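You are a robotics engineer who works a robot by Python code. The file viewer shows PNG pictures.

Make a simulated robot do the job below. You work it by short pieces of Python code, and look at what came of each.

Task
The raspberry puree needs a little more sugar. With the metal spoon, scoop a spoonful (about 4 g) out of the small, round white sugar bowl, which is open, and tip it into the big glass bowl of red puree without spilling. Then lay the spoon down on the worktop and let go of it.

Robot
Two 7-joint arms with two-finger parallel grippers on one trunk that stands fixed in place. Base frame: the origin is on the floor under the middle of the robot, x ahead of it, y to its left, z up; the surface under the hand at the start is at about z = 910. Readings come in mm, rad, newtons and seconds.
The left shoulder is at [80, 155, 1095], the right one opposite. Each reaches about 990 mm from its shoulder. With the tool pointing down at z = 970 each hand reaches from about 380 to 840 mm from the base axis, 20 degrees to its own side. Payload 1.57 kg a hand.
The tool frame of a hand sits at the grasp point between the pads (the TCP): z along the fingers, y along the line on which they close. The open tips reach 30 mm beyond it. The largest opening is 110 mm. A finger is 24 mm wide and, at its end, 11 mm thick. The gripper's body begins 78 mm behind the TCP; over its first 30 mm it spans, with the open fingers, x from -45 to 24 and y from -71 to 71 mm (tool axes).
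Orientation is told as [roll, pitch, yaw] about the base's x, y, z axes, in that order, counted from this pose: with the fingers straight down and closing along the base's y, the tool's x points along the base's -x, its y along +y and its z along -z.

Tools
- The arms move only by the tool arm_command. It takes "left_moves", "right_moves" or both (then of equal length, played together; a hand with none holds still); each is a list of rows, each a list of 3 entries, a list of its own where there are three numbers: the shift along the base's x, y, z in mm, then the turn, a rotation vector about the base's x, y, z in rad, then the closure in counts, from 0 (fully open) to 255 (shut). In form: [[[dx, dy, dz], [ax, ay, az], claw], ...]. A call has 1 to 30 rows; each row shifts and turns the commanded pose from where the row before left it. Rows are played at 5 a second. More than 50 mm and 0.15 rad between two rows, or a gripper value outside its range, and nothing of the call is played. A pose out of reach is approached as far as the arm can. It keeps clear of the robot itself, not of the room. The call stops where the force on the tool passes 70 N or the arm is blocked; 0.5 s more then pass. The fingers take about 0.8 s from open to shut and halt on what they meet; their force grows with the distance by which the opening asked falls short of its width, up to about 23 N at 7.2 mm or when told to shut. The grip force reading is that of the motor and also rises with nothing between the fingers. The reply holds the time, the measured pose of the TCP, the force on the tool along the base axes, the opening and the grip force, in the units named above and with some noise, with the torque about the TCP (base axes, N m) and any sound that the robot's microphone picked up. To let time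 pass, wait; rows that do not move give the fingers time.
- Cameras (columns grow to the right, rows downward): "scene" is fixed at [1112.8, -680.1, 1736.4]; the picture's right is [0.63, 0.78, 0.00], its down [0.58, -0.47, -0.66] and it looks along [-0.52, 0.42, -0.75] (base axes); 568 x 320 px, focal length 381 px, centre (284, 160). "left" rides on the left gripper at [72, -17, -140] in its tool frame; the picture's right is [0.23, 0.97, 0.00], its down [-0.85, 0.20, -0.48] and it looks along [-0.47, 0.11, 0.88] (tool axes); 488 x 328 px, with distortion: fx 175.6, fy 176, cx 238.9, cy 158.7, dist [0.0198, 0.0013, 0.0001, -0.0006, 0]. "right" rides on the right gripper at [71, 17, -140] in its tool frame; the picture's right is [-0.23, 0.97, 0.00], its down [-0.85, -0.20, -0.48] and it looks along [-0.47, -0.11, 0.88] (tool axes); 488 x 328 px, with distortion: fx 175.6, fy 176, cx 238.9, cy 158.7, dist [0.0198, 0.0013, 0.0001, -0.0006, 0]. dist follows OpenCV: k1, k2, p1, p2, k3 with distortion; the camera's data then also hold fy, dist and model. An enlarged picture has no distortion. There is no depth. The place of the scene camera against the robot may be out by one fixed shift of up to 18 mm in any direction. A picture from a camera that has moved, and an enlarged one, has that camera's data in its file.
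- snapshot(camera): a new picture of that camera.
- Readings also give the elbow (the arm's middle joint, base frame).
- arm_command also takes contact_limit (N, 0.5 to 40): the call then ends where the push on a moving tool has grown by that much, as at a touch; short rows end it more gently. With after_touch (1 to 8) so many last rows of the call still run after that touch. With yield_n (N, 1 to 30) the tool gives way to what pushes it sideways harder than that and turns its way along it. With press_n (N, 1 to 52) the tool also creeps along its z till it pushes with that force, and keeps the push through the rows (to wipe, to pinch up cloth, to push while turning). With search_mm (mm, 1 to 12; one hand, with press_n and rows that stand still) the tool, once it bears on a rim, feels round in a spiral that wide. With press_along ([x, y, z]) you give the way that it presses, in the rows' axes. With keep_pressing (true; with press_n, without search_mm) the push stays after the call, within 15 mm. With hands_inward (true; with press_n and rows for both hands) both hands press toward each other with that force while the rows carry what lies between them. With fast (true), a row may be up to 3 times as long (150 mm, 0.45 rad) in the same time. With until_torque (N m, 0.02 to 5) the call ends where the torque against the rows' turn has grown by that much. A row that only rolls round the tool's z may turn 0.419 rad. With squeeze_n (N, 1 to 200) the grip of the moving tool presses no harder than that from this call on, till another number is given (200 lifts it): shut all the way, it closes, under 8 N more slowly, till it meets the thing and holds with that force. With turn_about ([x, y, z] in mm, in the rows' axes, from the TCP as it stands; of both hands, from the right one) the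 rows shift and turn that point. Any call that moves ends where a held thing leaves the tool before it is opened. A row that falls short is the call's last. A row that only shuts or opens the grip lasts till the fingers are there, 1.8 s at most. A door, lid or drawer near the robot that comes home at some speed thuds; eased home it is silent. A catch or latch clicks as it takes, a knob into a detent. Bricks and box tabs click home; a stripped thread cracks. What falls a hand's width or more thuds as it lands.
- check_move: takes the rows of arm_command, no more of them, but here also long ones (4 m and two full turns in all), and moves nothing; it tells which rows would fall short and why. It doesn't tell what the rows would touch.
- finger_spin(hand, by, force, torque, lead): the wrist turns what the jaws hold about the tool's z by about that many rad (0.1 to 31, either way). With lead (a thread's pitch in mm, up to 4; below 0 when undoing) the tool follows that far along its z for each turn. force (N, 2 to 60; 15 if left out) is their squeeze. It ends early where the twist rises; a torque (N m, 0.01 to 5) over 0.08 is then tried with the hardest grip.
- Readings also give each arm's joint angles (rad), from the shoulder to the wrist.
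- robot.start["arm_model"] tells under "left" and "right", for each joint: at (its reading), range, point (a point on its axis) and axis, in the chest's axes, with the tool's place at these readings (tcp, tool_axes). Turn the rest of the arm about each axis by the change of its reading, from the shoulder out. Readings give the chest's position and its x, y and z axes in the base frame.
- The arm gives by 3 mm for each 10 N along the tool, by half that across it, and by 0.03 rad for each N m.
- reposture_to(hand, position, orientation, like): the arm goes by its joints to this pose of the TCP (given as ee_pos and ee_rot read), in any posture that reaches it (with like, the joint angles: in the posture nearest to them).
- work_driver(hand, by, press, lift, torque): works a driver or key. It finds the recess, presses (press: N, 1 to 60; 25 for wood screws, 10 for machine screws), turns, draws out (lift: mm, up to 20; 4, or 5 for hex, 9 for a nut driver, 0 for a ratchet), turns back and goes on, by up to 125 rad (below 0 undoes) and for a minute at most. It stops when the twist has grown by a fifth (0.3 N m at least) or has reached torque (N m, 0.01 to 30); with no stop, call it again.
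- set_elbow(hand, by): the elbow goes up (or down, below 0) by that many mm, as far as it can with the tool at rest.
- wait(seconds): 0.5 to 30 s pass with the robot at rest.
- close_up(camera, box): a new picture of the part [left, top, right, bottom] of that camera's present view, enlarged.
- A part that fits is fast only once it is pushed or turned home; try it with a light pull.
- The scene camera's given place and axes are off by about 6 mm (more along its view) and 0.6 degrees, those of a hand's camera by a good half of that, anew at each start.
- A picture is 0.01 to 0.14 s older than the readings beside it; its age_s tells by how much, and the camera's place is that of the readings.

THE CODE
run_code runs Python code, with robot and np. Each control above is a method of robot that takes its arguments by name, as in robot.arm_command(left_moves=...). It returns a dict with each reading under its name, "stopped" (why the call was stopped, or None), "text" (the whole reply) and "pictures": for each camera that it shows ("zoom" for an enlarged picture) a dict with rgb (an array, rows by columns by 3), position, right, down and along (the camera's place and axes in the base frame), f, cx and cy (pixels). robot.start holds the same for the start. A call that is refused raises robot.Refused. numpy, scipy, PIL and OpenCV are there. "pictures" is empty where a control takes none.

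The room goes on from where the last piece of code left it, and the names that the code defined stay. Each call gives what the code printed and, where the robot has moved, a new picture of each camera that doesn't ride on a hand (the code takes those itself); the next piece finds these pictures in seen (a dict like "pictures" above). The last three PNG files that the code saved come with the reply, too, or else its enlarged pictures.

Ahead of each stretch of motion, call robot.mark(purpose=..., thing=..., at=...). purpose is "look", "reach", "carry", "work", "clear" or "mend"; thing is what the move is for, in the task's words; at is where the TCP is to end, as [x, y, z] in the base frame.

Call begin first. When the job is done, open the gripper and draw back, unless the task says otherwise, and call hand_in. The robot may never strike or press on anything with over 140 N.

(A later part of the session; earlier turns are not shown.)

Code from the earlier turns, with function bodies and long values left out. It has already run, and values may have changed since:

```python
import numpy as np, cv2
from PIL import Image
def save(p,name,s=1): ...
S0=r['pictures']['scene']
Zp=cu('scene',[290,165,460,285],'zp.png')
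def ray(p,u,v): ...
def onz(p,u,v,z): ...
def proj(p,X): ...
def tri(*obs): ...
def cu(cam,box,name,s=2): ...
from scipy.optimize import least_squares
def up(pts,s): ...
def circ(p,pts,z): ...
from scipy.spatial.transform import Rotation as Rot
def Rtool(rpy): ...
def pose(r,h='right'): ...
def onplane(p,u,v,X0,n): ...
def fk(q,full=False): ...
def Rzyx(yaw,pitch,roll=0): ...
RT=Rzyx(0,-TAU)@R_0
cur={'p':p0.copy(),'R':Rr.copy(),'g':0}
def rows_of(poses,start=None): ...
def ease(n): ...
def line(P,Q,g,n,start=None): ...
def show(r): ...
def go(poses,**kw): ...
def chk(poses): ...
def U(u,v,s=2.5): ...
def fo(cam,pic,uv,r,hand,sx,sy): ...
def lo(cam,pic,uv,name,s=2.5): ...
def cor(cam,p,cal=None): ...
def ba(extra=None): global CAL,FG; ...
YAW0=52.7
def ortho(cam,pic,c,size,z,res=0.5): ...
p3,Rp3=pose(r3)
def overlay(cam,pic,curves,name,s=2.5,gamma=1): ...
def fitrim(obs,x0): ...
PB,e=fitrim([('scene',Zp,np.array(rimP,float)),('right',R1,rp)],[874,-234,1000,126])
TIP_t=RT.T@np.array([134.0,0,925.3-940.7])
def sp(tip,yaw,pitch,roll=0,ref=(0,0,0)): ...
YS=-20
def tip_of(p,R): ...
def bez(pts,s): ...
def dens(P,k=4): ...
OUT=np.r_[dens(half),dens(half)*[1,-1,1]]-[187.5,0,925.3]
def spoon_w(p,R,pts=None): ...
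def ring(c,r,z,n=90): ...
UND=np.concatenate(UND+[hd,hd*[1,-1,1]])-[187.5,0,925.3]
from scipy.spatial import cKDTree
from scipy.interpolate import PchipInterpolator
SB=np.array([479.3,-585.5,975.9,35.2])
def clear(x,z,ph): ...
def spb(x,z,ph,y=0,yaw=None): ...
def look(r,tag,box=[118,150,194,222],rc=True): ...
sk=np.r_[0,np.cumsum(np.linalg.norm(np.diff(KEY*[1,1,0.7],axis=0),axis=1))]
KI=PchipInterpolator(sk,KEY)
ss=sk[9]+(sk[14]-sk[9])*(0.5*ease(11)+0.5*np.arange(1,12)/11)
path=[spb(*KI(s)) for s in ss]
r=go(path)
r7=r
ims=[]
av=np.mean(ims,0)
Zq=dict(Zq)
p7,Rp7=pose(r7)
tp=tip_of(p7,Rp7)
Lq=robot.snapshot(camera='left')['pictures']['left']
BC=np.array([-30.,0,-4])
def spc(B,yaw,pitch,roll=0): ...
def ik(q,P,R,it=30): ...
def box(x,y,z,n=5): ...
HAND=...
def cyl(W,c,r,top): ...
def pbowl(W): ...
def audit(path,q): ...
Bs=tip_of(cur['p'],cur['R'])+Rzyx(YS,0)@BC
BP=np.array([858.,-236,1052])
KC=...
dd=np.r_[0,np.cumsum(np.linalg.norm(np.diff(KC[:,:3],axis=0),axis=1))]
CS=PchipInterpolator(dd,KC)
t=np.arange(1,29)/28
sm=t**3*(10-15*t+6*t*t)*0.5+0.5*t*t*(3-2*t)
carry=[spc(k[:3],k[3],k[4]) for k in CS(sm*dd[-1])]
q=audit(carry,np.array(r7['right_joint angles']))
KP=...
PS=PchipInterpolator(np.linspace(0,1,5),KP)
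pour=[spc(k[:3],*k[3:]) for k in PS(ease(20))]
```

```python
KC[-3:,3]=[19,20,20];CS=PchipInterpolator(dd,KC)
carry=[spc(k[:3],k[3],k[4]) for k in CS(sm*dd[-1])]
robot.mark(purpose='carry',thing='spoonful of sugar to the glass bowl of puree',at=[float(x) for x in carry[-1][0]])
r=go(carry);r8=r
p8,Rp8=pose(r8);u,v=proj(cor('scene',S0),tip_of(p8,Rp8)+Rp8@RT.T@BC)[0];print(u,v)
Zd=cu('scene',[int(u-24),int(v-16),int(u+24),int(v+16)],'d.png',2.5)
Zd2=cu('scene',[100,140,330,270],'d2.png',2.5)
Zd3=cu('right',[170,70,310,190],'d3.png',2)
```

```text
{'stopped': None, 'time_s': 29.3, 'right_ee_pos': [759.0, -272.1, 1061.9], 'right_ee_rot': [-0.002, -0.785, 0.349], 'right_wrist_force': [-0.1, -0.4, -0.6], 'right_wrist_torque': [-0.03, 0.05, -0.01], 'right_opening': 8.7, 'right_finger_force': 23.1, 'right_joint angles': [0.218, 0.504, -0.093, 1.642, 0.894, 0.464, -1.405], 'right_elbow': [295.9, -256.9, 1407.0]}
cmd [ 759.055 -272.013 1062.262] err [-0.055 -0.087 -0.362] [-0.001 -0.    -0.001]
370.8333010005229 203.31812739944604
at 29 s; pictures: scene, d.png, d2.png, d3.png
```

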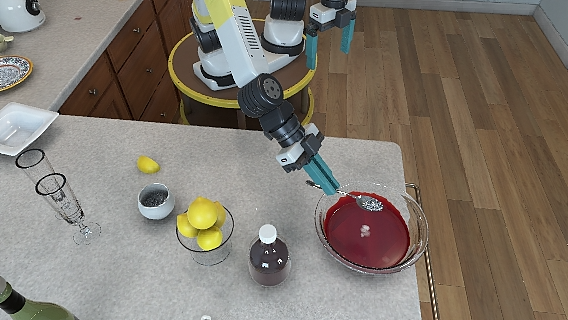

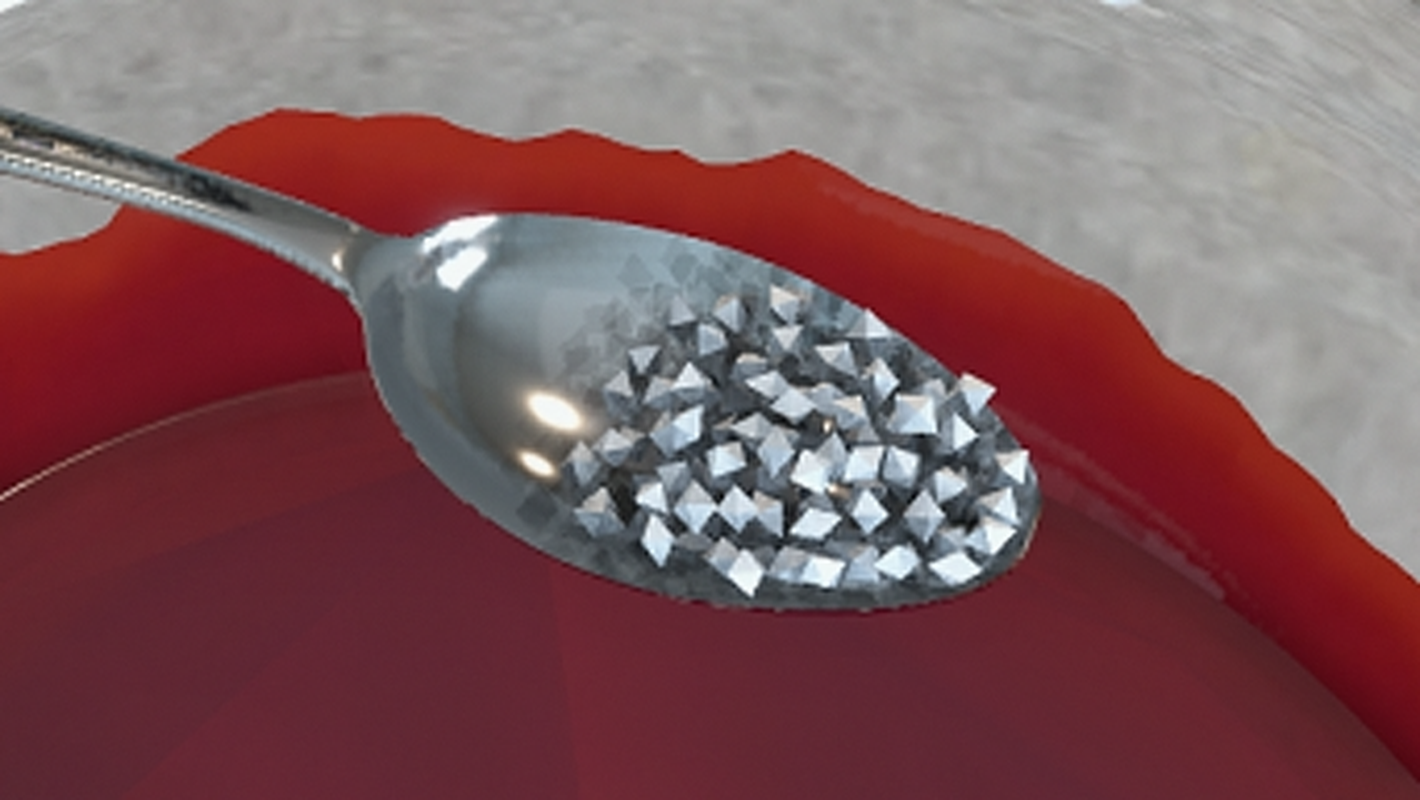

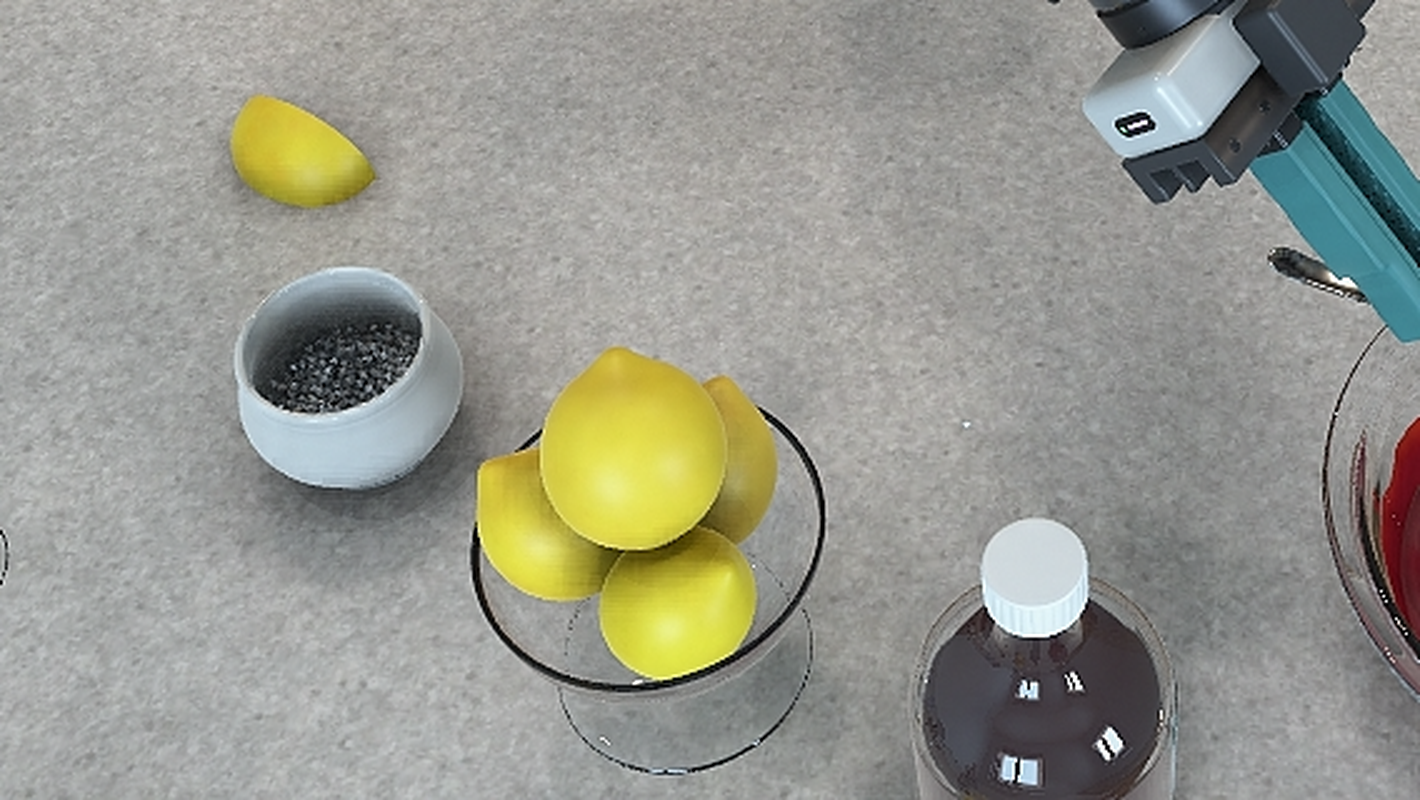

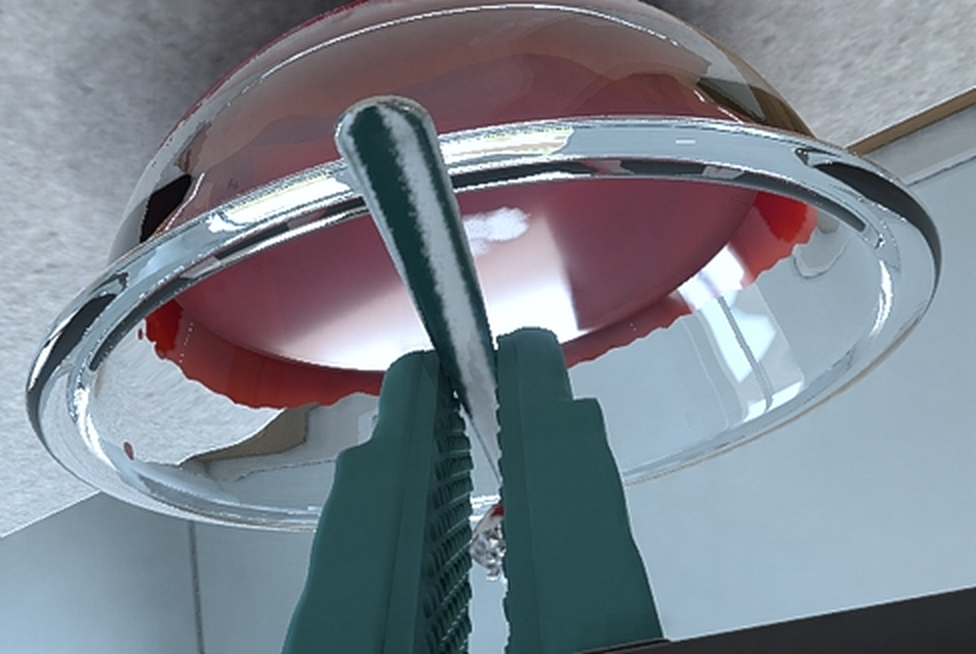

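```python
def to_spoon(cam,pic,p,R):
    q=cor(cam,pic);Rs=R@RT.T;t=tip_of(p,R);o=dict(q)
    o['position']=Rs.T@(q['position']-t)
    for k in('right','down','along'):o[k]=Rs.T@q[k]
    return o
def align(q,pts):
    C=dens(OUT[:29],6);C=np.r_[C,C*[1,-1,1]]
    def f(x): return cKDTree(proj(q,C)+x).query(pts)[0]
    s=least_squares(f,[0,0]);o=dict(q);o['cx']+=s.x[0];o['cy']+=s.x[1];print('shift',s.x,s.fun.round(1));return o
A=align(to_spoon('scene',Zq,p7,Rp7),up([(333,30),(312,150),(322,280),(370,395),(620,578),(700,580),(800,520),(900,400),(962,260),(978,140),(965,20)],2.5))
B=align(to_spoon('scene',Zd,p8,Rp8),up([(500,213),(600,217),(700,237),(800,272),(900,332),(1035,470),(1030,555),(950,602),(830,612),(700,600),(560,565),(440,485),(375,380)],2.5))
gA=up([(850,150),(773,168),(695,188),(580,208),(600,238),(737,228),(803,208),(903,205),(845,237),(825,270),(910,282),(772,280),(667,282),(512,275),(455,300),(580,305),(740,318),(692,325),(850,328),(622,350),(447,343),(518,367),(785,358),(862,365),(850,400),(690,383),(738,385),(768,403),(563,395),(397,408),(447,408),(497,443),(715,435),(672,460),(593,467),(452,495),(555,500),(510,530),(582,545),(628,520),(692,527),(768,490)],2.5)
gB=up([(785,302),(730,315),(680,312),(710,340),(787,337),(872,325),(835,355),(643,357),(620,385),(690,380),(660,392),(748,365),(770,385),(795,405),(825,398),(848,410),(880,378),(913,413),(935,395),(975,392),(957,432),(683,425),(745,430),(727,458),(775,450),(815,468),(865,462),(902,462),(1013,465),(947,483),(618,443),(582,463),(672,475),(652,497),(697,508),(738,507),(765,512),(817,522),(868,510),(925,515),(998,503),(992,537),(955,567),(900,562),(862,565),(822,572),(793,565),(743,573),(725,555),(655,538),(598,512)],2.5)
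def floor(X):
    dx=X[0]+33.5;a=33.5 if dx>0 else 27;rho=np.hypot(dx/a,X[1]/19.5);return -14.5+13*rho**2.3
M=[]
for i,a in enumerate(gA):
    for j,b in enumerate(gB):
        X,e=tri((A,*a),(B,*b))
        if e[0]<0.45 and floor(X)-0.5<X[2]<min(floor(X)+15,6) and X[0]<1: M.append((i,j,e[0],X))
for i,j,e,X in M: print(i,j,e,X.round(1),round(X[2]-floor(X),1))
```

```text
shift [23.101  4.679] [9.2 5.5 0.5 3.9 0.3 7.4 1.5 1.5 2.4 2.  7.9]
shift [-13.186  11.165] [0.3 1.1 2.3 2.5 0.8 1.5 2.6 1.9 1.7 2.1 3.1 3.9 2.7]
0 0 0.4 [-27.5  12.7   1.6] 10.8
0 3 0.2 [-33.4  11.5  -5.6] 5.0
1 9 0.0 [-33.4   6.8  -5.7] 7.6
1 10 0.1 [-35.7   6.4  -8.5] 5.0
1 11 0.4 [-28.9   7.4  -1. ] 11.9
2 30 0.1 [-37.4   1.3 -10.7] 3.6
2 31 0.3 [-40.3   0.6 -14.3] -0.3
4 23 0.4 [-26.6  -3.1  -0.8] 13.1
4 32 0.2 [-30.8  -3.8  -5.4] 8.7
4 50 0.4 [-36.6  -5.1 -12.5] 1.3
5 21 0.4 [-32.4   3.9  -8.8] 5.4
7 4 0.2 [-27.4  14.3  -4.8] 2.9
7 11 0.2 [-30.5  13.5  -9. ] -0.2
8 6 0.0 [-22.3  11.2  -0.6] 8.8
8 12 0.0 [-27.3  10.3  -6.6] 4.5
9 13 0.1 [-24.5   8.9  -6. ] 5.5
9 14 0.4 [-22.2   9.2  -3.6] 7.2
9 22 0.3 [-28.4   8.1 -10.8] 1.7
11 14 0.3 [-21.2   6.7  -1.2] 10.6
11 16 0.1 [-17.    7.4   3.5] 13.7
11 22 0.4 [-27.3   5.6  -8.4] 5.0
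11 23 0.4 [-28.8   4.8 -11.2] 2.6
12 23 0.4 [-27.   -0.1  -5.7] 8.5
12 24 0.1 [-23.3   0.3  -2.1] 11.6
12 33 0.1 [-32.8  -1.4 -13. ] 1.5
13 34 0.2 [-26.9  -8.6  -2.2] 9.9
14 35 0.3 [-22.5 -10.9   2.7] 12.4
14 36 0.4 [-20.5 -10.9   4.2] 13.3
15 34 0.2 [-27.5  -5.5  -6.7] 6.8
15 35 0.4 [-24.4  -5.3  -3.9] 9.2
15 49 0.2 [-30.8  -6.5 -11.2] 2.2
16 24 0.4 [-23.9   3.7  -7. ] 6.4
17 25 0.4 [-20.    1.2  -3.1] 9.8
17 34 0.0 [-29.1  -0.4 -13.2] 1.1
18 15 0.3 [-19.9  10.   -5.9] 3.7
19 26 0.2 [-14.8  -1.7   3.4] 14.4
19 36 0.1 [-22.3  -3.4  -6. ] 7.1
20 48 0.1 [-22.7 -12.6  -1.7] 6.6
21 37 0.1 [-16.5  -8.1   1.7] 11.3
21 48 0.1 [-23.4  -9.5  -6.1] 4.8
22 17 0.4 [-13.5   7.2   0.7] 9.4
22 19 0.1 [-8.9  7.9  5.9] 11.7
22 25 0.1 [-21.    5.4  -8.9] 3.3
23 17 0.0 [-14.6  10.7  -3.5] 3.5
23 18 0.4 [-12.9  11.2  -1. ] 4.7
23 19 0.2 [-9.9 11.4  1.8] 5.7
24 20 0.4 [-10.5   9.8  -2.1] 3.5
24 26 0.0 [-17.5   8.7 -10. ] -0.4
25 27 0.0 [-12.5   1.5   1.3] 11.3
25 36 0.4 [-22.8  -0.3 -10.6] 3.0
26 20 0.0 [-9.1  4.7  4.1] 11.5
26 26 0.4 [-16.    3.6  -3.7] 7.5
26 27 0.3 [-13.2   3.7  -1.2] 8.7
26 36 0.1 [-23.6   1.9 -13.2] 0.4
27 20 0.3 [-9.3  6.   2. ] 9.0
27 27 0.1 [-13.4   5.1  -3.3] 6.3
28 37 0.4 [-16.7  -6.2  -1.5] 9.2
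28 38 0.0 [-13.   -5.6   2.5] 11.7
28 47 0.4 [-22.4  -7.8  -9.2] 2.4
29 45 0.1 [-13.7 -14.8   4.2] 6.8
30 46 0.3 [-16.5 -12.6   0.2] 6.4
31 44 0.2 [-11.7 -10.    1. ] 7.0
31 45 0.2 [-14.6 -10.4  -2. ] 5.2
32 29 0.2 [-8.7  2.3  0.2] 8.0
32 38 0.1 [-14.6   1.3  -6.5] 4.5
33 39 0.1 [-9.3 -0.6 -1.6] 6.8
34 44 0.2 [-12.7  -5.8  -4.7] 4.4
34 45 0.2 [-15.7  -6.1  -7.7] 2.5
39 41 0.0 [-2.8 -2.9  2. ] 5.5
40 41 0.3 [-3.6 -0.1 -1.5] 3.0
40 43 0.3 [-10.4  -1.1  -9. ] -0.1
41 39 0.1 [-10.2   3.7  -7.5] 0.9
at 29 s; pictures: none, as the robot has not moved
```

```python
overlay('right',Zd3,[(ring(PB,PB[3],PB[2],180),(0,255,0)),(ring(PB,93,953,120),(0,0,255))],'d3.png',2)
Rend=Rzyx(-10,30,100)@RT;w=Rot.from_matrix(Rend@cur['R'].T).as_rotvec();print(np.linalg.norm(w),w/np.linalg.norm(w),cur['R'][:,2])
BC_t=TIP_t+RT.T@BC
pour=[]
for s in ease(22):
    R=Rot.from_rotvec(w*s).as_matrix()@cur['R'];a=min(1,s/0.7);a=a*(2-a)*0.5+0.5*a*a*(3-2*a)
    Bq=BP+a*(np.array([864,-236,1008])-BP);pour.append((Bq-R@BC_t,R,255))
    print(Bq.round(),Rot.from_matrix(R@RT.T).as_euler('ZYX',degrees=True).round(),round(np.degrees(np.arccos((R@RT.T)[2,2]))))
q2=audit(pour,np.array(r8['right_joint angles']));chk(pour)
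```

```text
1.9786934807254675 [ 0.871  0.308 -0.382] [ 0.664  0.242 -0.707]
[ 858. -236. 1052.] [20. -5.  1.] 5
[ 858. -236. 1050.] [19. -5.  2.] 6
[ 858. -236. 1049.] [17. -5.  5.] 7
[ 859. -236. 1046.] [15. -5.  9.] 10
[ 859. -236. 1042.] [13. -4. 14.] 14
[ 860. -236. 1038.] [11. -4. 19.] 19
[ 861. -236. 1034.] [ 8. -3. 25.] 25
[ 861. -236. 1028.] [ 5. -1. 31.] 31
[ 862. -236. 1023.] [ 2.  1. 38.] 38
[ 863. -236. 1018.] [-1.  3. 44.] 44
[ 863. -236. 1014.] [-3.  6. 51.] 51
[ 864. -236. 1011.] [-5.  8. 58.] 58
[ 864. -236. 1009.] [-7. 11. 64.] 65
[ 864. -236. 1008.] [-8. 15. 70.] 71
[ 864. -236. 1008.] [-9. 18. 76.] 77
[ 864. -236. 1008.] [-10.  21.  82.] 82
[ 864. -236. 1008.] [-10.  23.  87.] 87
[ 864. -236. 1008.] [-10.  25.  91.] 91
[ 864. -236. 1008.] [-10.  27.  95.] 94
[ 864. -236. 1008.] [-10.  29.  98.] 97
[ 864. -236. 1008.] [-10.  30.  99.] 98
[ 864. -236. 1008.] [-10.  30. 100.] 99
[ 759. -272. 1062.] [ 0.22  0.52 -0.09  1.63  0.9   0.47 -1.39] lemon 102 bottle 75 pbowl 26 sugar 258 table 122 left 128
[ 759. -271. 1061.] [ 0.22  0.52 -0.1   1.62  0.91  0.49 -1.37] lemon 100 bottle 75 pbowl 25 sugar 258 table 121 left 129
[ 759. -269. 1059.] [ 0.22  0.53 -0.1   1.62  0.92  0.51 -1.34] lemon 98 bottle 75 pbowl 22 sugar 259 table 118 left 131
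[ 758. -267. 1056.] [ 0.23  0.54 -0.1   1.61  0.94  0.54 -1.3 ] lemon 96 bottle 73 pbowl 19 sugar 260 table 114 left 134
[ 758. -264. 1053.] [ 0.24  0.55 -0.1   1.6   0.97  0.58 -1.24] lemon 95 bottle 71 pbowl 15 sugar 262 table 109 left 138
[ 758. -262. 1050.] [ 0.26  0.57 -0.09  1.59  1.    0.62 -1.19] lemon 95 bottle 66 pbowl 11 sugar 264 table 104 left 142
[ 758. -258. 1047.] [ 0.27  0.58 -0.09  1.58  1.04  0.66 -1.13] lemon 96 bottle 63 pbowl 9 sugar 256 table 100 left 146
[ 758. -255. 1043.] [ 0.29  0.6  -0.08  1.57  1.08  0.7  -1.06] lemon 95 bottle 62 pbowl 7 sugar 247 table 95 left 150
[ 759. -252. 1040.] [ 0.31  0.62 -0.07  1.57  1.13  0.74 -1.  ] lemon 93 bottle 64 pbowl 6 sugar 239 table 91 left 155
[ 759. -249. 1038.] [ 0.33  0.64 -0.06  1.56  1.18  0.78 -0.93] lemon 80 bottle 68 pbowl 3 sugar 229 table 89 left 160
[ 760. -246. 1036.] [ 0.35  0.66 -0.04  1.56  1.23  0.82 -0.86] lemon 66 bottle 73 pbowl 1 sugar 219 table 88 left 165
[ 761. -243. 1036.] [ 0.37  0.67 -0.03  1.56  1.28  0.85 -0.79] lemon 51 bottle 73 pbowl 1 sugar 211 table 86 left 170
[ 762. -241. 1038.] [ 0.39  0.68 -0.01  1.57  1.33  0.88 -0.72] lemon 40 bottle 76 pbowl 3 sugar 201 table 82 left 174
[ 763. -240. 1041.] [ 0.41  0.69  0.    1.57  1.38  0.91 -0.66] lemon 36 bottle 81 pbowl 5 sugar 188 table 80 left 178
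[ 765. -239. 1044.] [ 0.43  0.7   0.02  1.58  1.43  0.93 -0.59] lemon 34 bottle 85 pbowl 8 sugar 175 table 79 left 181
[ 766. -238. 1047.] [ 0.44  0.71  0.04  1.59  1.48  0.94 -0.54] lemon 40 bottle 85 pbowl 12 sugar 164 table 78 left 184
[ 767. -238. 1050.] [ 0.46  0.71  0.05  1.6   1.52  0.96 -0.49] lemon 41 bottle 85 pbowl 17 sugar 156 table 78 left 186
[ 768. -238. 1052.] [ 0.47  0.72  0.06  1.61  1.56  0.96 -0.44] lemon 42 bottle 83 pbowl 21 sugar 151 table 78 left 187
[ 769. -238. 1054.] [ 0.48  0.72  0.07  1.62  1.59  0.97 -0.41] lemon 43 bottle 81 pbowl 23 sugar 147 table 77 left 188
[ 770. -239. 1056.] [ 0.49  0.72  0.08  1.63  1.62  0.98 -0.38] lemon 42 bottle 79 pbowl 25 sugar 145 table 77 left 189
[ 770. -239. 1057.] [ 0.49  0.72  0.09  1.64  1.63  0.98 -0.37] lemon 41 bottle 78 pbowl 25 sugar 144 table 77 left 189
[ 770. -239. 1057.] [ 0.49  0.72  0.09  1.64  1.64  0.98 -0.36] lemon 41 bottle 77 pbowl 26 sugar 144 table 77 left 189
max step 4.768174089376988 0.13453926371574382 22
every row is in reach
at 29 s; pictures: scene, d3.png
```

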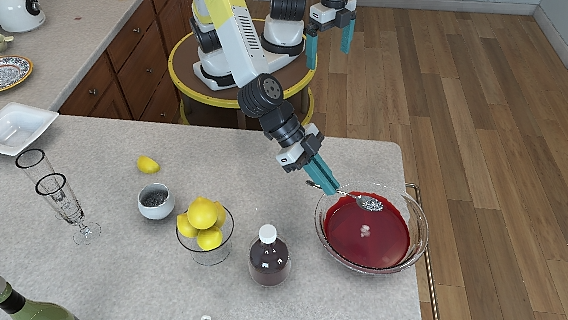

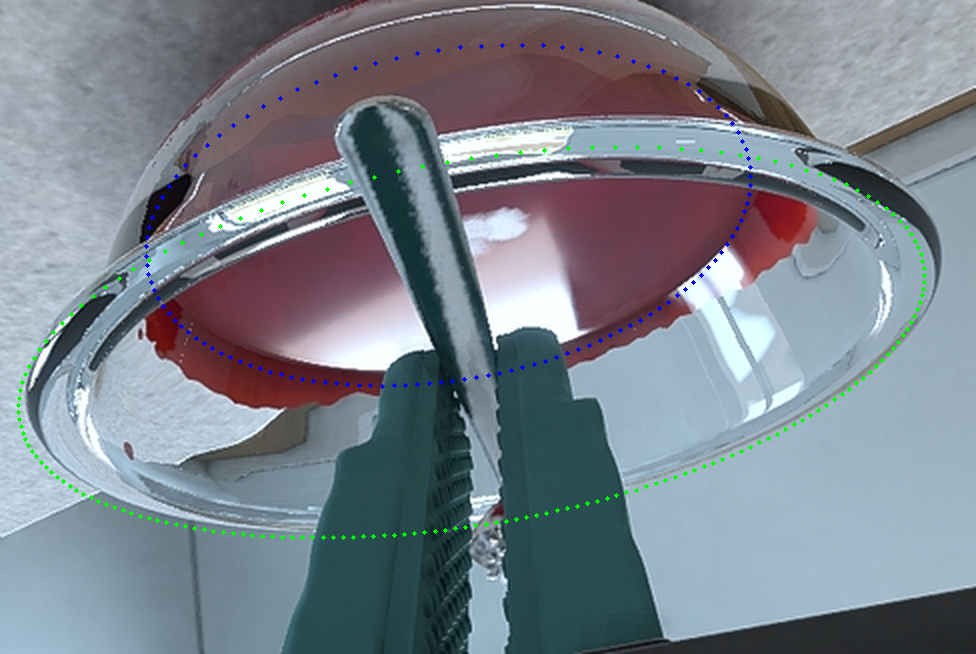

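```python
pour=[]
for s in ease(22):
    f=1-(1-s)**1.8;g_=1-(1-s)**1.5
    R=Rzyx(20-32*g_,-5+35*f,100*s)@RT
    Bq=BP+f*(np.array([864,-232,1008])-BP);P=Bq-R@BC_t;P[2]=1062.3-4*s;pour.append((P,R,255))
    print((P+R@BC_t).round(),round(np.degrees(np.arccos((R@RT.T)[2,2]))),end='; ')
print();q2=audit(pour,np.array(r8['right_joint angles']));chk(pour)
```

```text
[ 858. -236. 1051.] 5; [ 858. -236. 1049.] 4; [ 859. -236. 1046.] 5; [ 859. -235. 1042.] 9; [ 859. -235. 1038.] 13; [ 860. -235. 1033.] 19; [ 860. -234. 1028.] 25; [ 861. -234. 1024.] 32; [ 861. -234. 1020.] 39; [ 862. -233. 1016.] 46; [ 862. -233. 1013.] 53; [ 863. -233. 1011.] 60; [ 863. -233. 1009.] 66; [ 863. -232. 1008.] 72; [ 864. -232. 1007.] 78; [ 864. -232. 1007.] 83; [ 864. -232. 1007.] 87; [ 864. -232. 1008.] 91; [ 864. -232. 1008.] 94; [ 864. -232. 1009.] 97; [ 864. -232. 1009.] 98; [ 864. -232. 1009.] 99; 
[ 759. -272. 1062.] [ 0.21  0.52 -0.11  1.62  0.88  0.48 -1.38] lemon 103 bottle 75 pbowl 26 sugar 259 table 123 left 127
[ 759. -271. 1062.] [ 0.19  0.53 -0.14  1.6   0.86  0.51 -1.31] lemon 103 bottle 76 pbowl 26 sugar 262 table 122 left 125
[ 759. -269. 1062.] [ 0.16  0.54 -0.18  1.57  0.82  0.57 -1.22] lemon 104 bottle 76 pbowl 25 sugar 268 table 120 left 123
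[ 760. -267. 1062.] [ 0.13  0.56 -0.22  1.53  0.79  0.64 -1.11] lemon 104 bottle 76 pbowl 23 sugar 275 table 118 left 120
[ 760. -264. 1062.] [ 0.11  0.58 -0.25  1.48  0.77  0.72 -0.99] lemon 104 bottle 75 pbowl 21 sugar 283 table 116 left 117
[ 761. -261. 1062.] [ 0.11  0.61 -0.27  1.42  0.77  0.8  -0.88] lemon 104 bottle 72 pbowl 19 sugar 291 table 111 left 117
[ 763. -258. 1061.] [ 0.11  0.64 -0.29  1.37  0.78  0.88 -0.76] lemon 104 bottle 68 pbowl 17 sugar 290 table 106 left 117
[ 764. -255. 1061.] [ 0.12  0.67 -0.3   1.32  0.81  0.96 -0.66] lemon 104 bottle 63 pbowl 16 sugar 288 table 101 left 119
[ 766. -252. 1061.] [ 0.14  0.69 -0.29  1.29  0.85  1.02 -0.55] lemon 104 bottle 61 pbowl 15 sugar 284 table 96 left 123
[ 767. -250. 1061.] [ 0.17  0.71 -0.28  1.28  0.9   1.06 -0.46] lemon 101 bottle 60 pbowl 15 sugar 281 table 92 left 127
[ 769. -247. 1060.] [ 0.19  0.72 -0.27  1.28  0.97  1.08 -0.38] lemon 98 bottle 62 pbowl 16 sugar 278 table 88 left 133
[ 770. -244. 1060.] [ 0.21  0.73 -0.25  1.3   1.04  1.08 -0.32] lemon 85 bottle 67 pbowl 17 sugar 275 table 84 left 139
[ 771. -242. 1060.] [ 0.24  0.72 -0.23  1.34  1.12  1.07 -0.28] lemon 69 bottle 67 pbowl 18 sugar 259 table 81 left 146
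[ 771. -240. 1060.] [ 0.26  0.72 -0.2   1.39  1.21  1.06 -0.26] lemon 55 bottle 70 pbowl 20 sugar 236 table 79 left 152
[ 772. -238. 1059.] [ 0.29  0.71 -0.17  1.45  1.3   1.04 -0.26] lemon 43 bottle 78 pbowl 22 sugar 213 table 78 left 158
[ 772. -236. 1059.] [ 0.31  0.7  -0.14  1.5   1.4   1.02 -0.27] lemon 41 bottle 83 pbowl 24 sugar 193 table 77 left 162
[ 771. -235. 1059.] [ 0.33  0.7  -0.11  1.55  1.49  1.   -0.29] lemon 45 bottle 86 pbowl 26 sugar 178 table 76 left 166
[ 771. -234. 1059.] [ 0.35  0.7  -0.08  1.6   1.58  1.   -0.32] lemon 51 bottle 87 pbowl 27 sugar 167 table 77 left 168
[ 771. -233. 1059.] [ 0.37  0.7  -0.06  1.63  1.65  1.   -0.35] lemon 54 bottle 88 pbowl 27 sugar 160 table 77 left 169
[ 771. -232. 1058.] [ 0.38  0.7  -0.05  1.66  1.7   1.   -0.37] lemon 55 bottle 87 pbowl 27 sugar 156 table 77 left 170
[ 770. -232. 1058.] [ 0.38  0.7  -0.04  1.67  1.74  1.01 -0.39] lemon 55 bottle 87 pbowl 27 sugar 154 table 78 left 170
[ 770. -232. 1058.] [ 0.39  0.7  -0.03  1.68  1.75  1.01 -0.39] lemon 56 bottle 87 pbowl 27 sugar 154 table 78 left 171
max step 3.3447733960325023 0.14497628471023044 22
every row is in reach
at 29 s; pictures: scene
```

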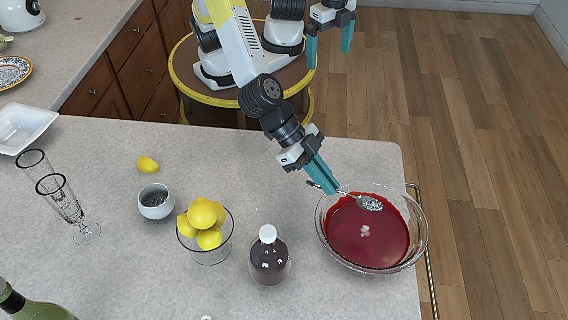

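```python
robot.mark(purpose='work',thing='tip the sugar into the glass bowl of puree',at=[float(x) for x in pour[-1][0]])
r=go(pour+[pour[-1]]*2);r9=r
print([l for l in r['text'].split('\n') if 'sound' in l or 'heard' in l])
Ze=cu('scene',[290,165,460,285],'e.png',2.5)
Ze2=cu('scene',[335,190,405,250],'e2.png',2.5)
Re=robot.snapshot(camera='right')['pictures']['right'];save(Re,'e3.png',2.5)
```

```text
{'stopped': None, 'time_s': 34.5, 'right_ee_pos': [770.2, -231.7, 1058.3], 'right_ee_rot': [1.332, 0.502, -1.018], 'right_wrist_force': [0.3, 0.2, -0.5], 'right_mean force': [-0.36, -0.07, -0.41], 'right_wrist_torque': [-0.01, 0.06, 0.03], 'right_opening': 8.6, 'right_finger_force': 22.3, 'right_joint angles': [0.391, 0.688, -0.03, 1.698, 1.749, 1.011, -0.4], 'right_elbow': [335.5, -303.0, 1352.8]}
cmd [ 770.282 -231.612 1058.3  ] err [-0.082 -0.088  0.   ] [ 0.001  0.002 -0.002]
[]
at 35 s; pictures: scene, e.png, e2.png, e3.png
```

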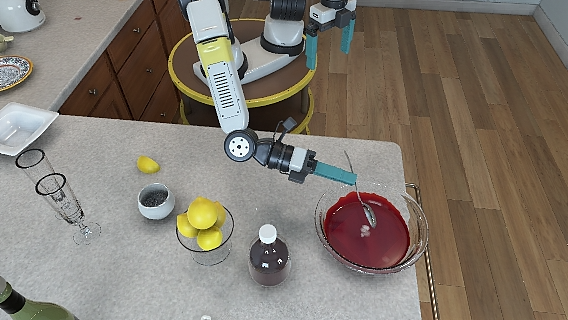

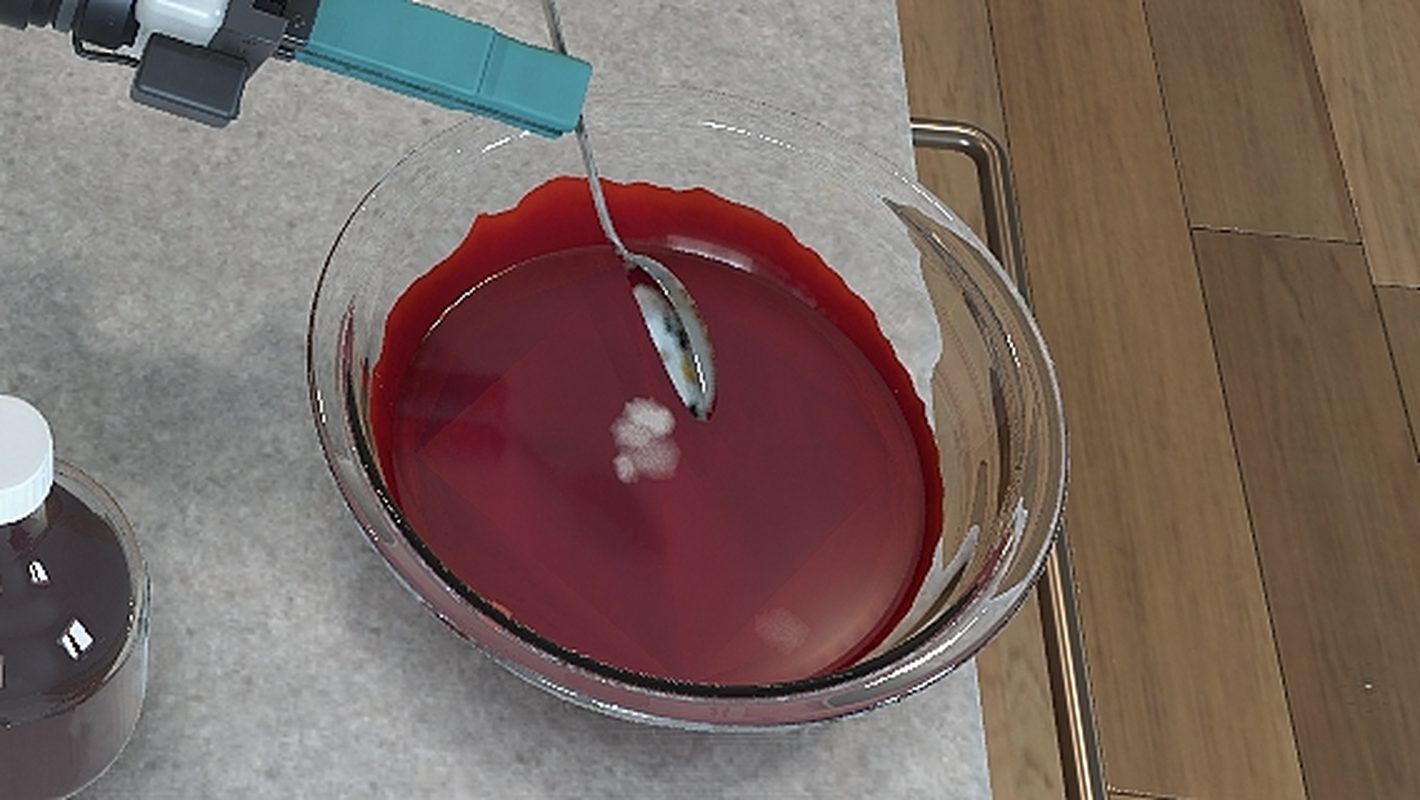

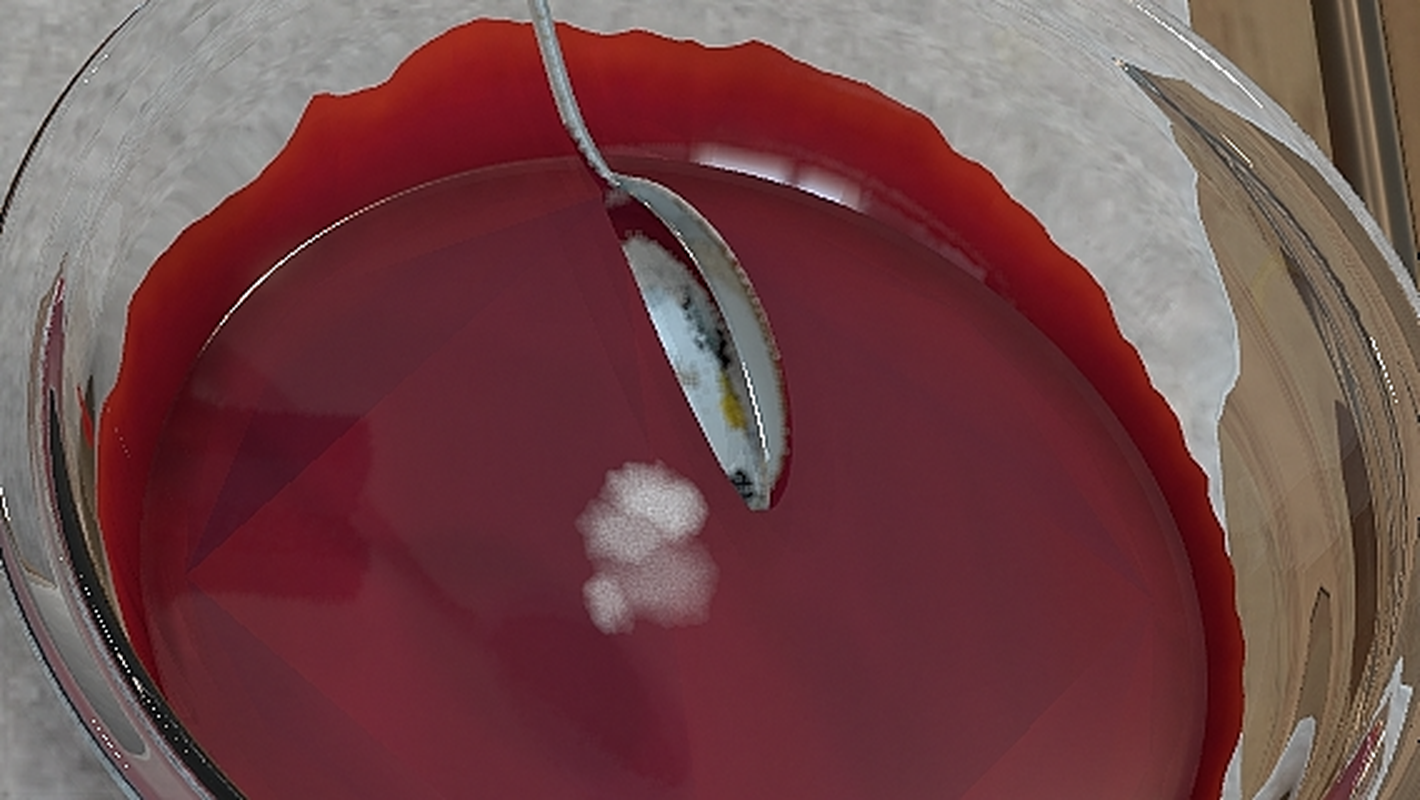

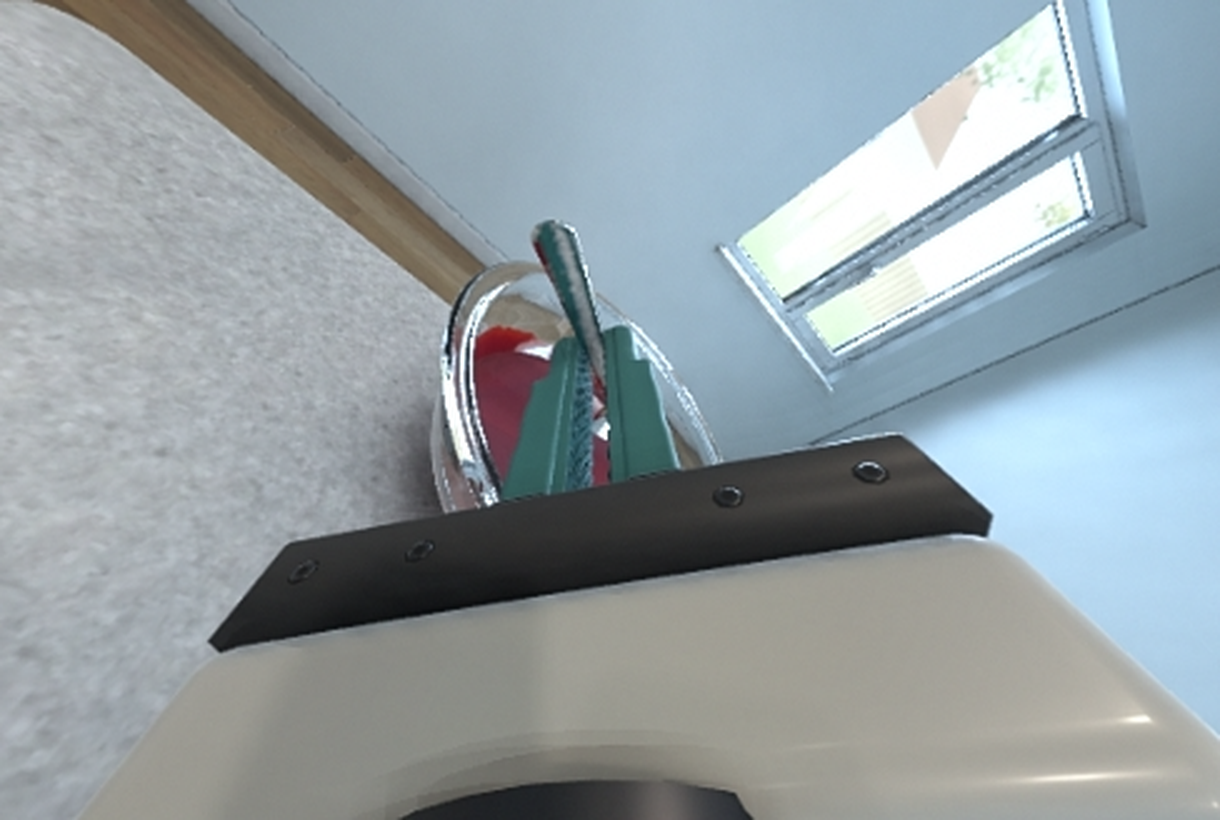

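```python
a=Zp['rgb'][255:295,525:565];b=Ze['rgb'][255:295,525:565]
Image.fromarray(np.hstack([a,b])).resize((960,480),Image.LANCZOS).save('speck.png')
Pd=p3+(cur['p']-pose(r9)[0]);Pd[2]=p3[2]
s0=cur['p'].copy();back=[]
for s in ease(25):
    f=min(1,s/0.8);fp=1-(1-min(1,s/0.55))**2;fy=min(1,s/0.9)
    R=Rzyx(-12+(YAW0+12)*fy,30*(1-fp),100*(1-f)**1.2)@RT
    back.append((bez([s0,s0+[-50,0,45],Pd+[50,-20,130],Pd+[0,0,70],Pd+[0,0,5]],s),R,255))
q3=audit(back,np.array(r9['right_joint angles']));chk(back)
```

```text
[ 769. -232. 1059.] [ 0.39  0.7  -0.03  1.67  1.73  1.01 -0.4 ] lemon 55 bottle 88 pbowl 27 sugar 153 table 79 left 172
[ 767. -232. 1061.] [ 0.39  0.7  -0.04  1.66  1.69  1.03 -0.41] lemon 53 bottle 89 pbowl 28 sugar 152 table 84 left 174
[ 762. -231. 1065.] [ 0.39  0.69 -0.05  1.64  1.64  1.05 -0.43] lemon 50 bottle 93 pbowl 30 sugar 153 table 90 left 176
[ 755. -231. 1069.] [ 0.38  0.69 -0.07  1.62  1.56  1.08 -0.46] lemon 45 bottle 96 pbowl 31 sugar 157 table 98 left 178
[ 746. -230. 1072.] [ 0.38  0.67 -0.08  1.61  1.49  1.1  -0.52] lemon 37 bottle 98 pbowl 32 sugar 167 table 106 left 179
[ 734. -229. 1075.] [ 0.37  0.66 -0.1   1.6   1.41  1.12 -0.58] lemon 37 bottle 98 pbowl 35 sugar 181 table 113 left 180
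[ 721. -227. 1077.] [ 0.36  0.63 -0.11  1.6   1.33  1.14 -0.67] lemon 45 bottle 99 pbowl 38 sugar 197 table 120 left 180
[ 706. -225. 1077.] [ 0.35  0.6  -0.13  1.62  1.26  1.13 -0.77] lemon 63 bottle 106 pbowl 40 sugar 209 table 126 left 180
[ 689. -222. 1076.] [ 0.33  0.56 -0.14  1.65  1.19  1.11 -0.89] lemon 80 bottle 117 pbowl 34 sugar 217 table 129 left 178
[ 671. -218. 1072.] [ 0.31  0.52 -0.15  1.7   1.13  1.08 -1.01] lemon 99 bottle 125 pbowl 32 sugar 226 table 124 left 176
[ 654. -214. 1067.] [ 0.29  0.47 -0.15  1.76  1.07  1.03 -1.13] lemon 111 bottle 136 pbowl 31 sugar 233 table 118 left 172
[ 636. -210. 1060.] [ 0.28  0.43 -0.15  1.83  1.03  0.96 -1.26] lemon 122 bottle 149 pbowl 35 sugar 239 table 111 left 167
[ 620. -206. 1051.] [ 0.26  0.39 -0.15  1.9   0.99  0.89 -1.38] lemon 136 bottle 163 pbowl 46 sugar 242 table 103 left 161
[ 605. -202. 1040.] [ 0.24  0.35 -0.14  1.97  0.97  0.81 -1.5 ] lemon 148 bottle 177 pbowl 62 sugar 245 table 94 left 154
[ 592. -199. 1029.] [ 0.24  0.33 -0.13  2.03  0.97  0.73 -1.64] lemon 159 bottle 192 pbowl 79 sugar 248 table 84 left 146
[ 581. -196. 1017.] [ 0.25  0.31 -0.1   2.09  0.99  0.65 -1.79] lemon 167 bottle 205 pbowl 96 sugar 244 table 74 left 140
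[ 572. -193. 1005.] [ 0.27  0.3  -0.07  2.14  1.04  0.6  -1.96] lemon 174 bottle 216 pbowl 112 sugar 238 table 64 left 135
[ 565. -191.  994.] [ 0.29  0.32 -0.05  2.17  1.08  0.57 -2.1 ] lemon 178 bottle 224 pbowl 126 sugar 231 table 53 left 135
[ 560. -189.  983.] [ 0.31  0.34 -0.05  2.17  1.07  0.6  -2.16] lemon 178 bottle 226 pbowl 140 sugar 221 table 42 left 139
[ 557. -188.  972.] [ 0.32  0.37 -0.04  2.16  1.06  0.62 -2.2 ] lemon 177 bottle 225 pbowl 152 sugar 213 table 31 left 142
[ 555. -187.  963.] [ 0.34  0.39 -0.04  2.17  1.08  0.61 -2.24] lemon 178 bottle 227 pbowl 156 sugar 211 table 23 left 142
[ 554. -187.  956.] [ 0.34  0.4  -0.03  2.18  1.11  0.6  -2.27] lemon 178 bottle 228 pbowl 155 sugar 209 table 15 left 142
[ 554. -187.  950.] [ 0.35  0.41 -0.02  2.18  1.12  0.6  -2.3 ] lemon 179 bottle 228 pbowl 155 sugar 208 table 10 left 142
[ 554. -187.  947.] [ 0.36  0.42 -0.02  2.18  1.13  0.59 -2.31] lemon 179 bottle 228 pbowl 154 sugar 208 table 6 left 142
[ 554. -187.  946.] [ 0.36  0.43 -0.02  2.18  1.14  0.59 -2.32] lemon 179 bottle 228 pbowl 154 sugar 207 table 5 left 142
max step 19.328183719686905 0.16301611039599564 25
every row is in reach
at 35 s; pictures: scene, speck.png
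```

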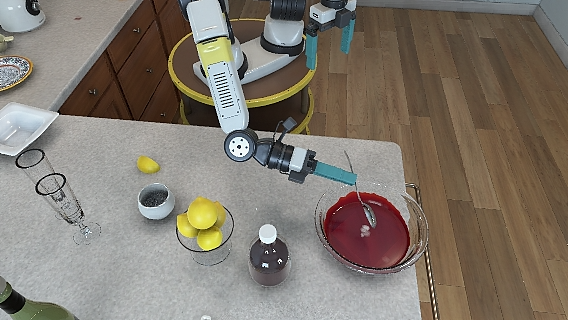

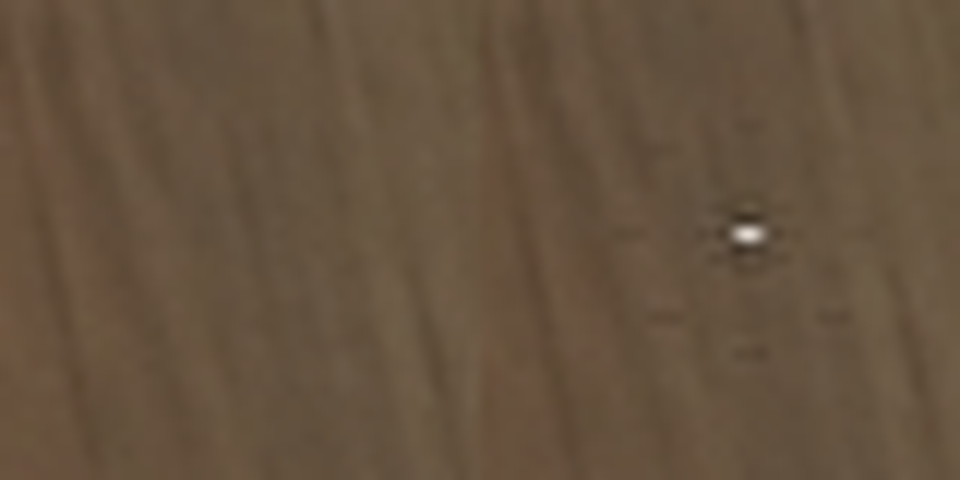

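```python
def specks(p,thr=38):
    g=p['rgb'].astype(np.float32).min(2);bg=cv2.medianBlur(g.astype(np.uint8),11).astype(np.float32)
    m=((g-bg)>thr).astype(np.uint8);k,lab,stt,cen=cv2.connectedComponentsWithStats(m)
    out=[]
    for i in range(1,k):
        x,y=int(cen[i][0]),int(cen[i][1]);w=bg[max(0,y-12):y+13,max(0,x-12):x+13]
        if stt[i,2]<10 and stt[i,3]<10 and w.max()-w.min()<30 and m[max(0,y-12):y+13,max(0,x-12):x+13].sum()==stt[i,4]:
            out.append((cen[i],stt[i,4],(g-bg)[lab==i].max()))
    return out
def scan():
    found=[];crops=[]
    for y0 in range(0,320,64):
        for x0 in range(0,568,114):
            p=robot.close_up(camera='scene',box=[min(x0,454),y0,min(x0,454)+114,y0+64])['pictures']['zoom']
            for c,a,d in specks(p):
                u=(c[0]-p['cx'])/p['f']*S0['f']+S0['cx'];v=(c[1]-p['cy'])/p['f']*S0['f']+S0['cy']
                found.append((round(u),round(v),int(a),int(d)));pad=np.pad(p['rgb'],((20,20),(20,20),(0,0)));x,y=int(c[0]),int(c[1]);crops.append(pad[y:y+40,x:x+40])
    return found,crops
found,crops=scan();print(found)
while len(crops)%8: crops.append(np.zeros((40,40,3),np.uint8))
im=np.vstack([np.hstack(crops[i:i+8]) for i in range(0,len(crops),8)]);Image.fromarray(im).resize((im.shape[1]*4,im.shape[0]*4),Image.LANCZOS).save('specks.png')
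Zfl=cu('scene',[400,160,568,320],'fl.png',2.5)
Zsp=cu('scene',[440,258,468,276],'sp.png',1.5)
print(onz(cor('scene',Ze),546.5,274,0),onz(cor('scene',Zd2),966/2.5,424/2.5,911))
```

```text
[(30, 0, 5, 172), (216, 26, 2, 41), (342, 16, 1, 54), (305, 54, 1, 46), (456, 18, 1, 51), (346, 26, 5, 59), (349, 30, 2, 54), (363, 32, 1, 46), (349, 33, 1, 44), (397, 35, 1, 39), (347, 40, 1, 39), (347, 45, 1, 48), (376, 48, 1, 48), (346, 53, 1, 39), (114, 67, 1, 46), (114, 98, 1, 39), (12, 127, 25, 52), (19, 127, 11, 66), (313, 97, 1, 39), (314, 112, 1, 49), (300, 125, 1, 39), (451, 78, 1, 64), (390, 123, 1, 93), (396, 124, 1, 65), (401, 124, 1, 39), (357, 125, 1, 151), (543, 90, 1, 181), (567, 102, 1, 65), (489, 103, 1, 57), (535, 118, 1, 84), (0, 142, 4, 81), (52, 182, 1, 39), (305, 128, 1, 44), (442, 175, 1, 55), (445, 189, 1, 93), (520, 134, 1, 170), (525, 135, 2, 48), (466, 175, 1, 82), (101, 233, 1, 48), (99, 236, 1, 43), (228, 256, 2, 117), (318, 203, 1, 40), (256, 209, 21, 105), (322, 209, 1, 97), (315, 210, 1, 47), (315, 221, 1, 54), (252, 240, 1, 39), (231, 242, 1, 41), (229, 250, 12, 130), (228, 255, 1, 47), (477, 208, 1, 40), (505, 223, 1, 47), (534, 230, 1, 41), (10, 301, 1, 57), (228, 256, 1, 59), (200, 264, 1, 39), (436, 264, 1, 41), (455, 286, 1, 56), (440, 314, 1, 61), (560, 260, 1, 40), (474, 269, 9, 170), (500, 305, 1, 39), (472, 319, 1, 101)]
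[1041.073  570.156   -0.   ] [ 631.507 -387.882  911.   ]
at 35 s; pictures: specks.png, fl.png, sp.png
```

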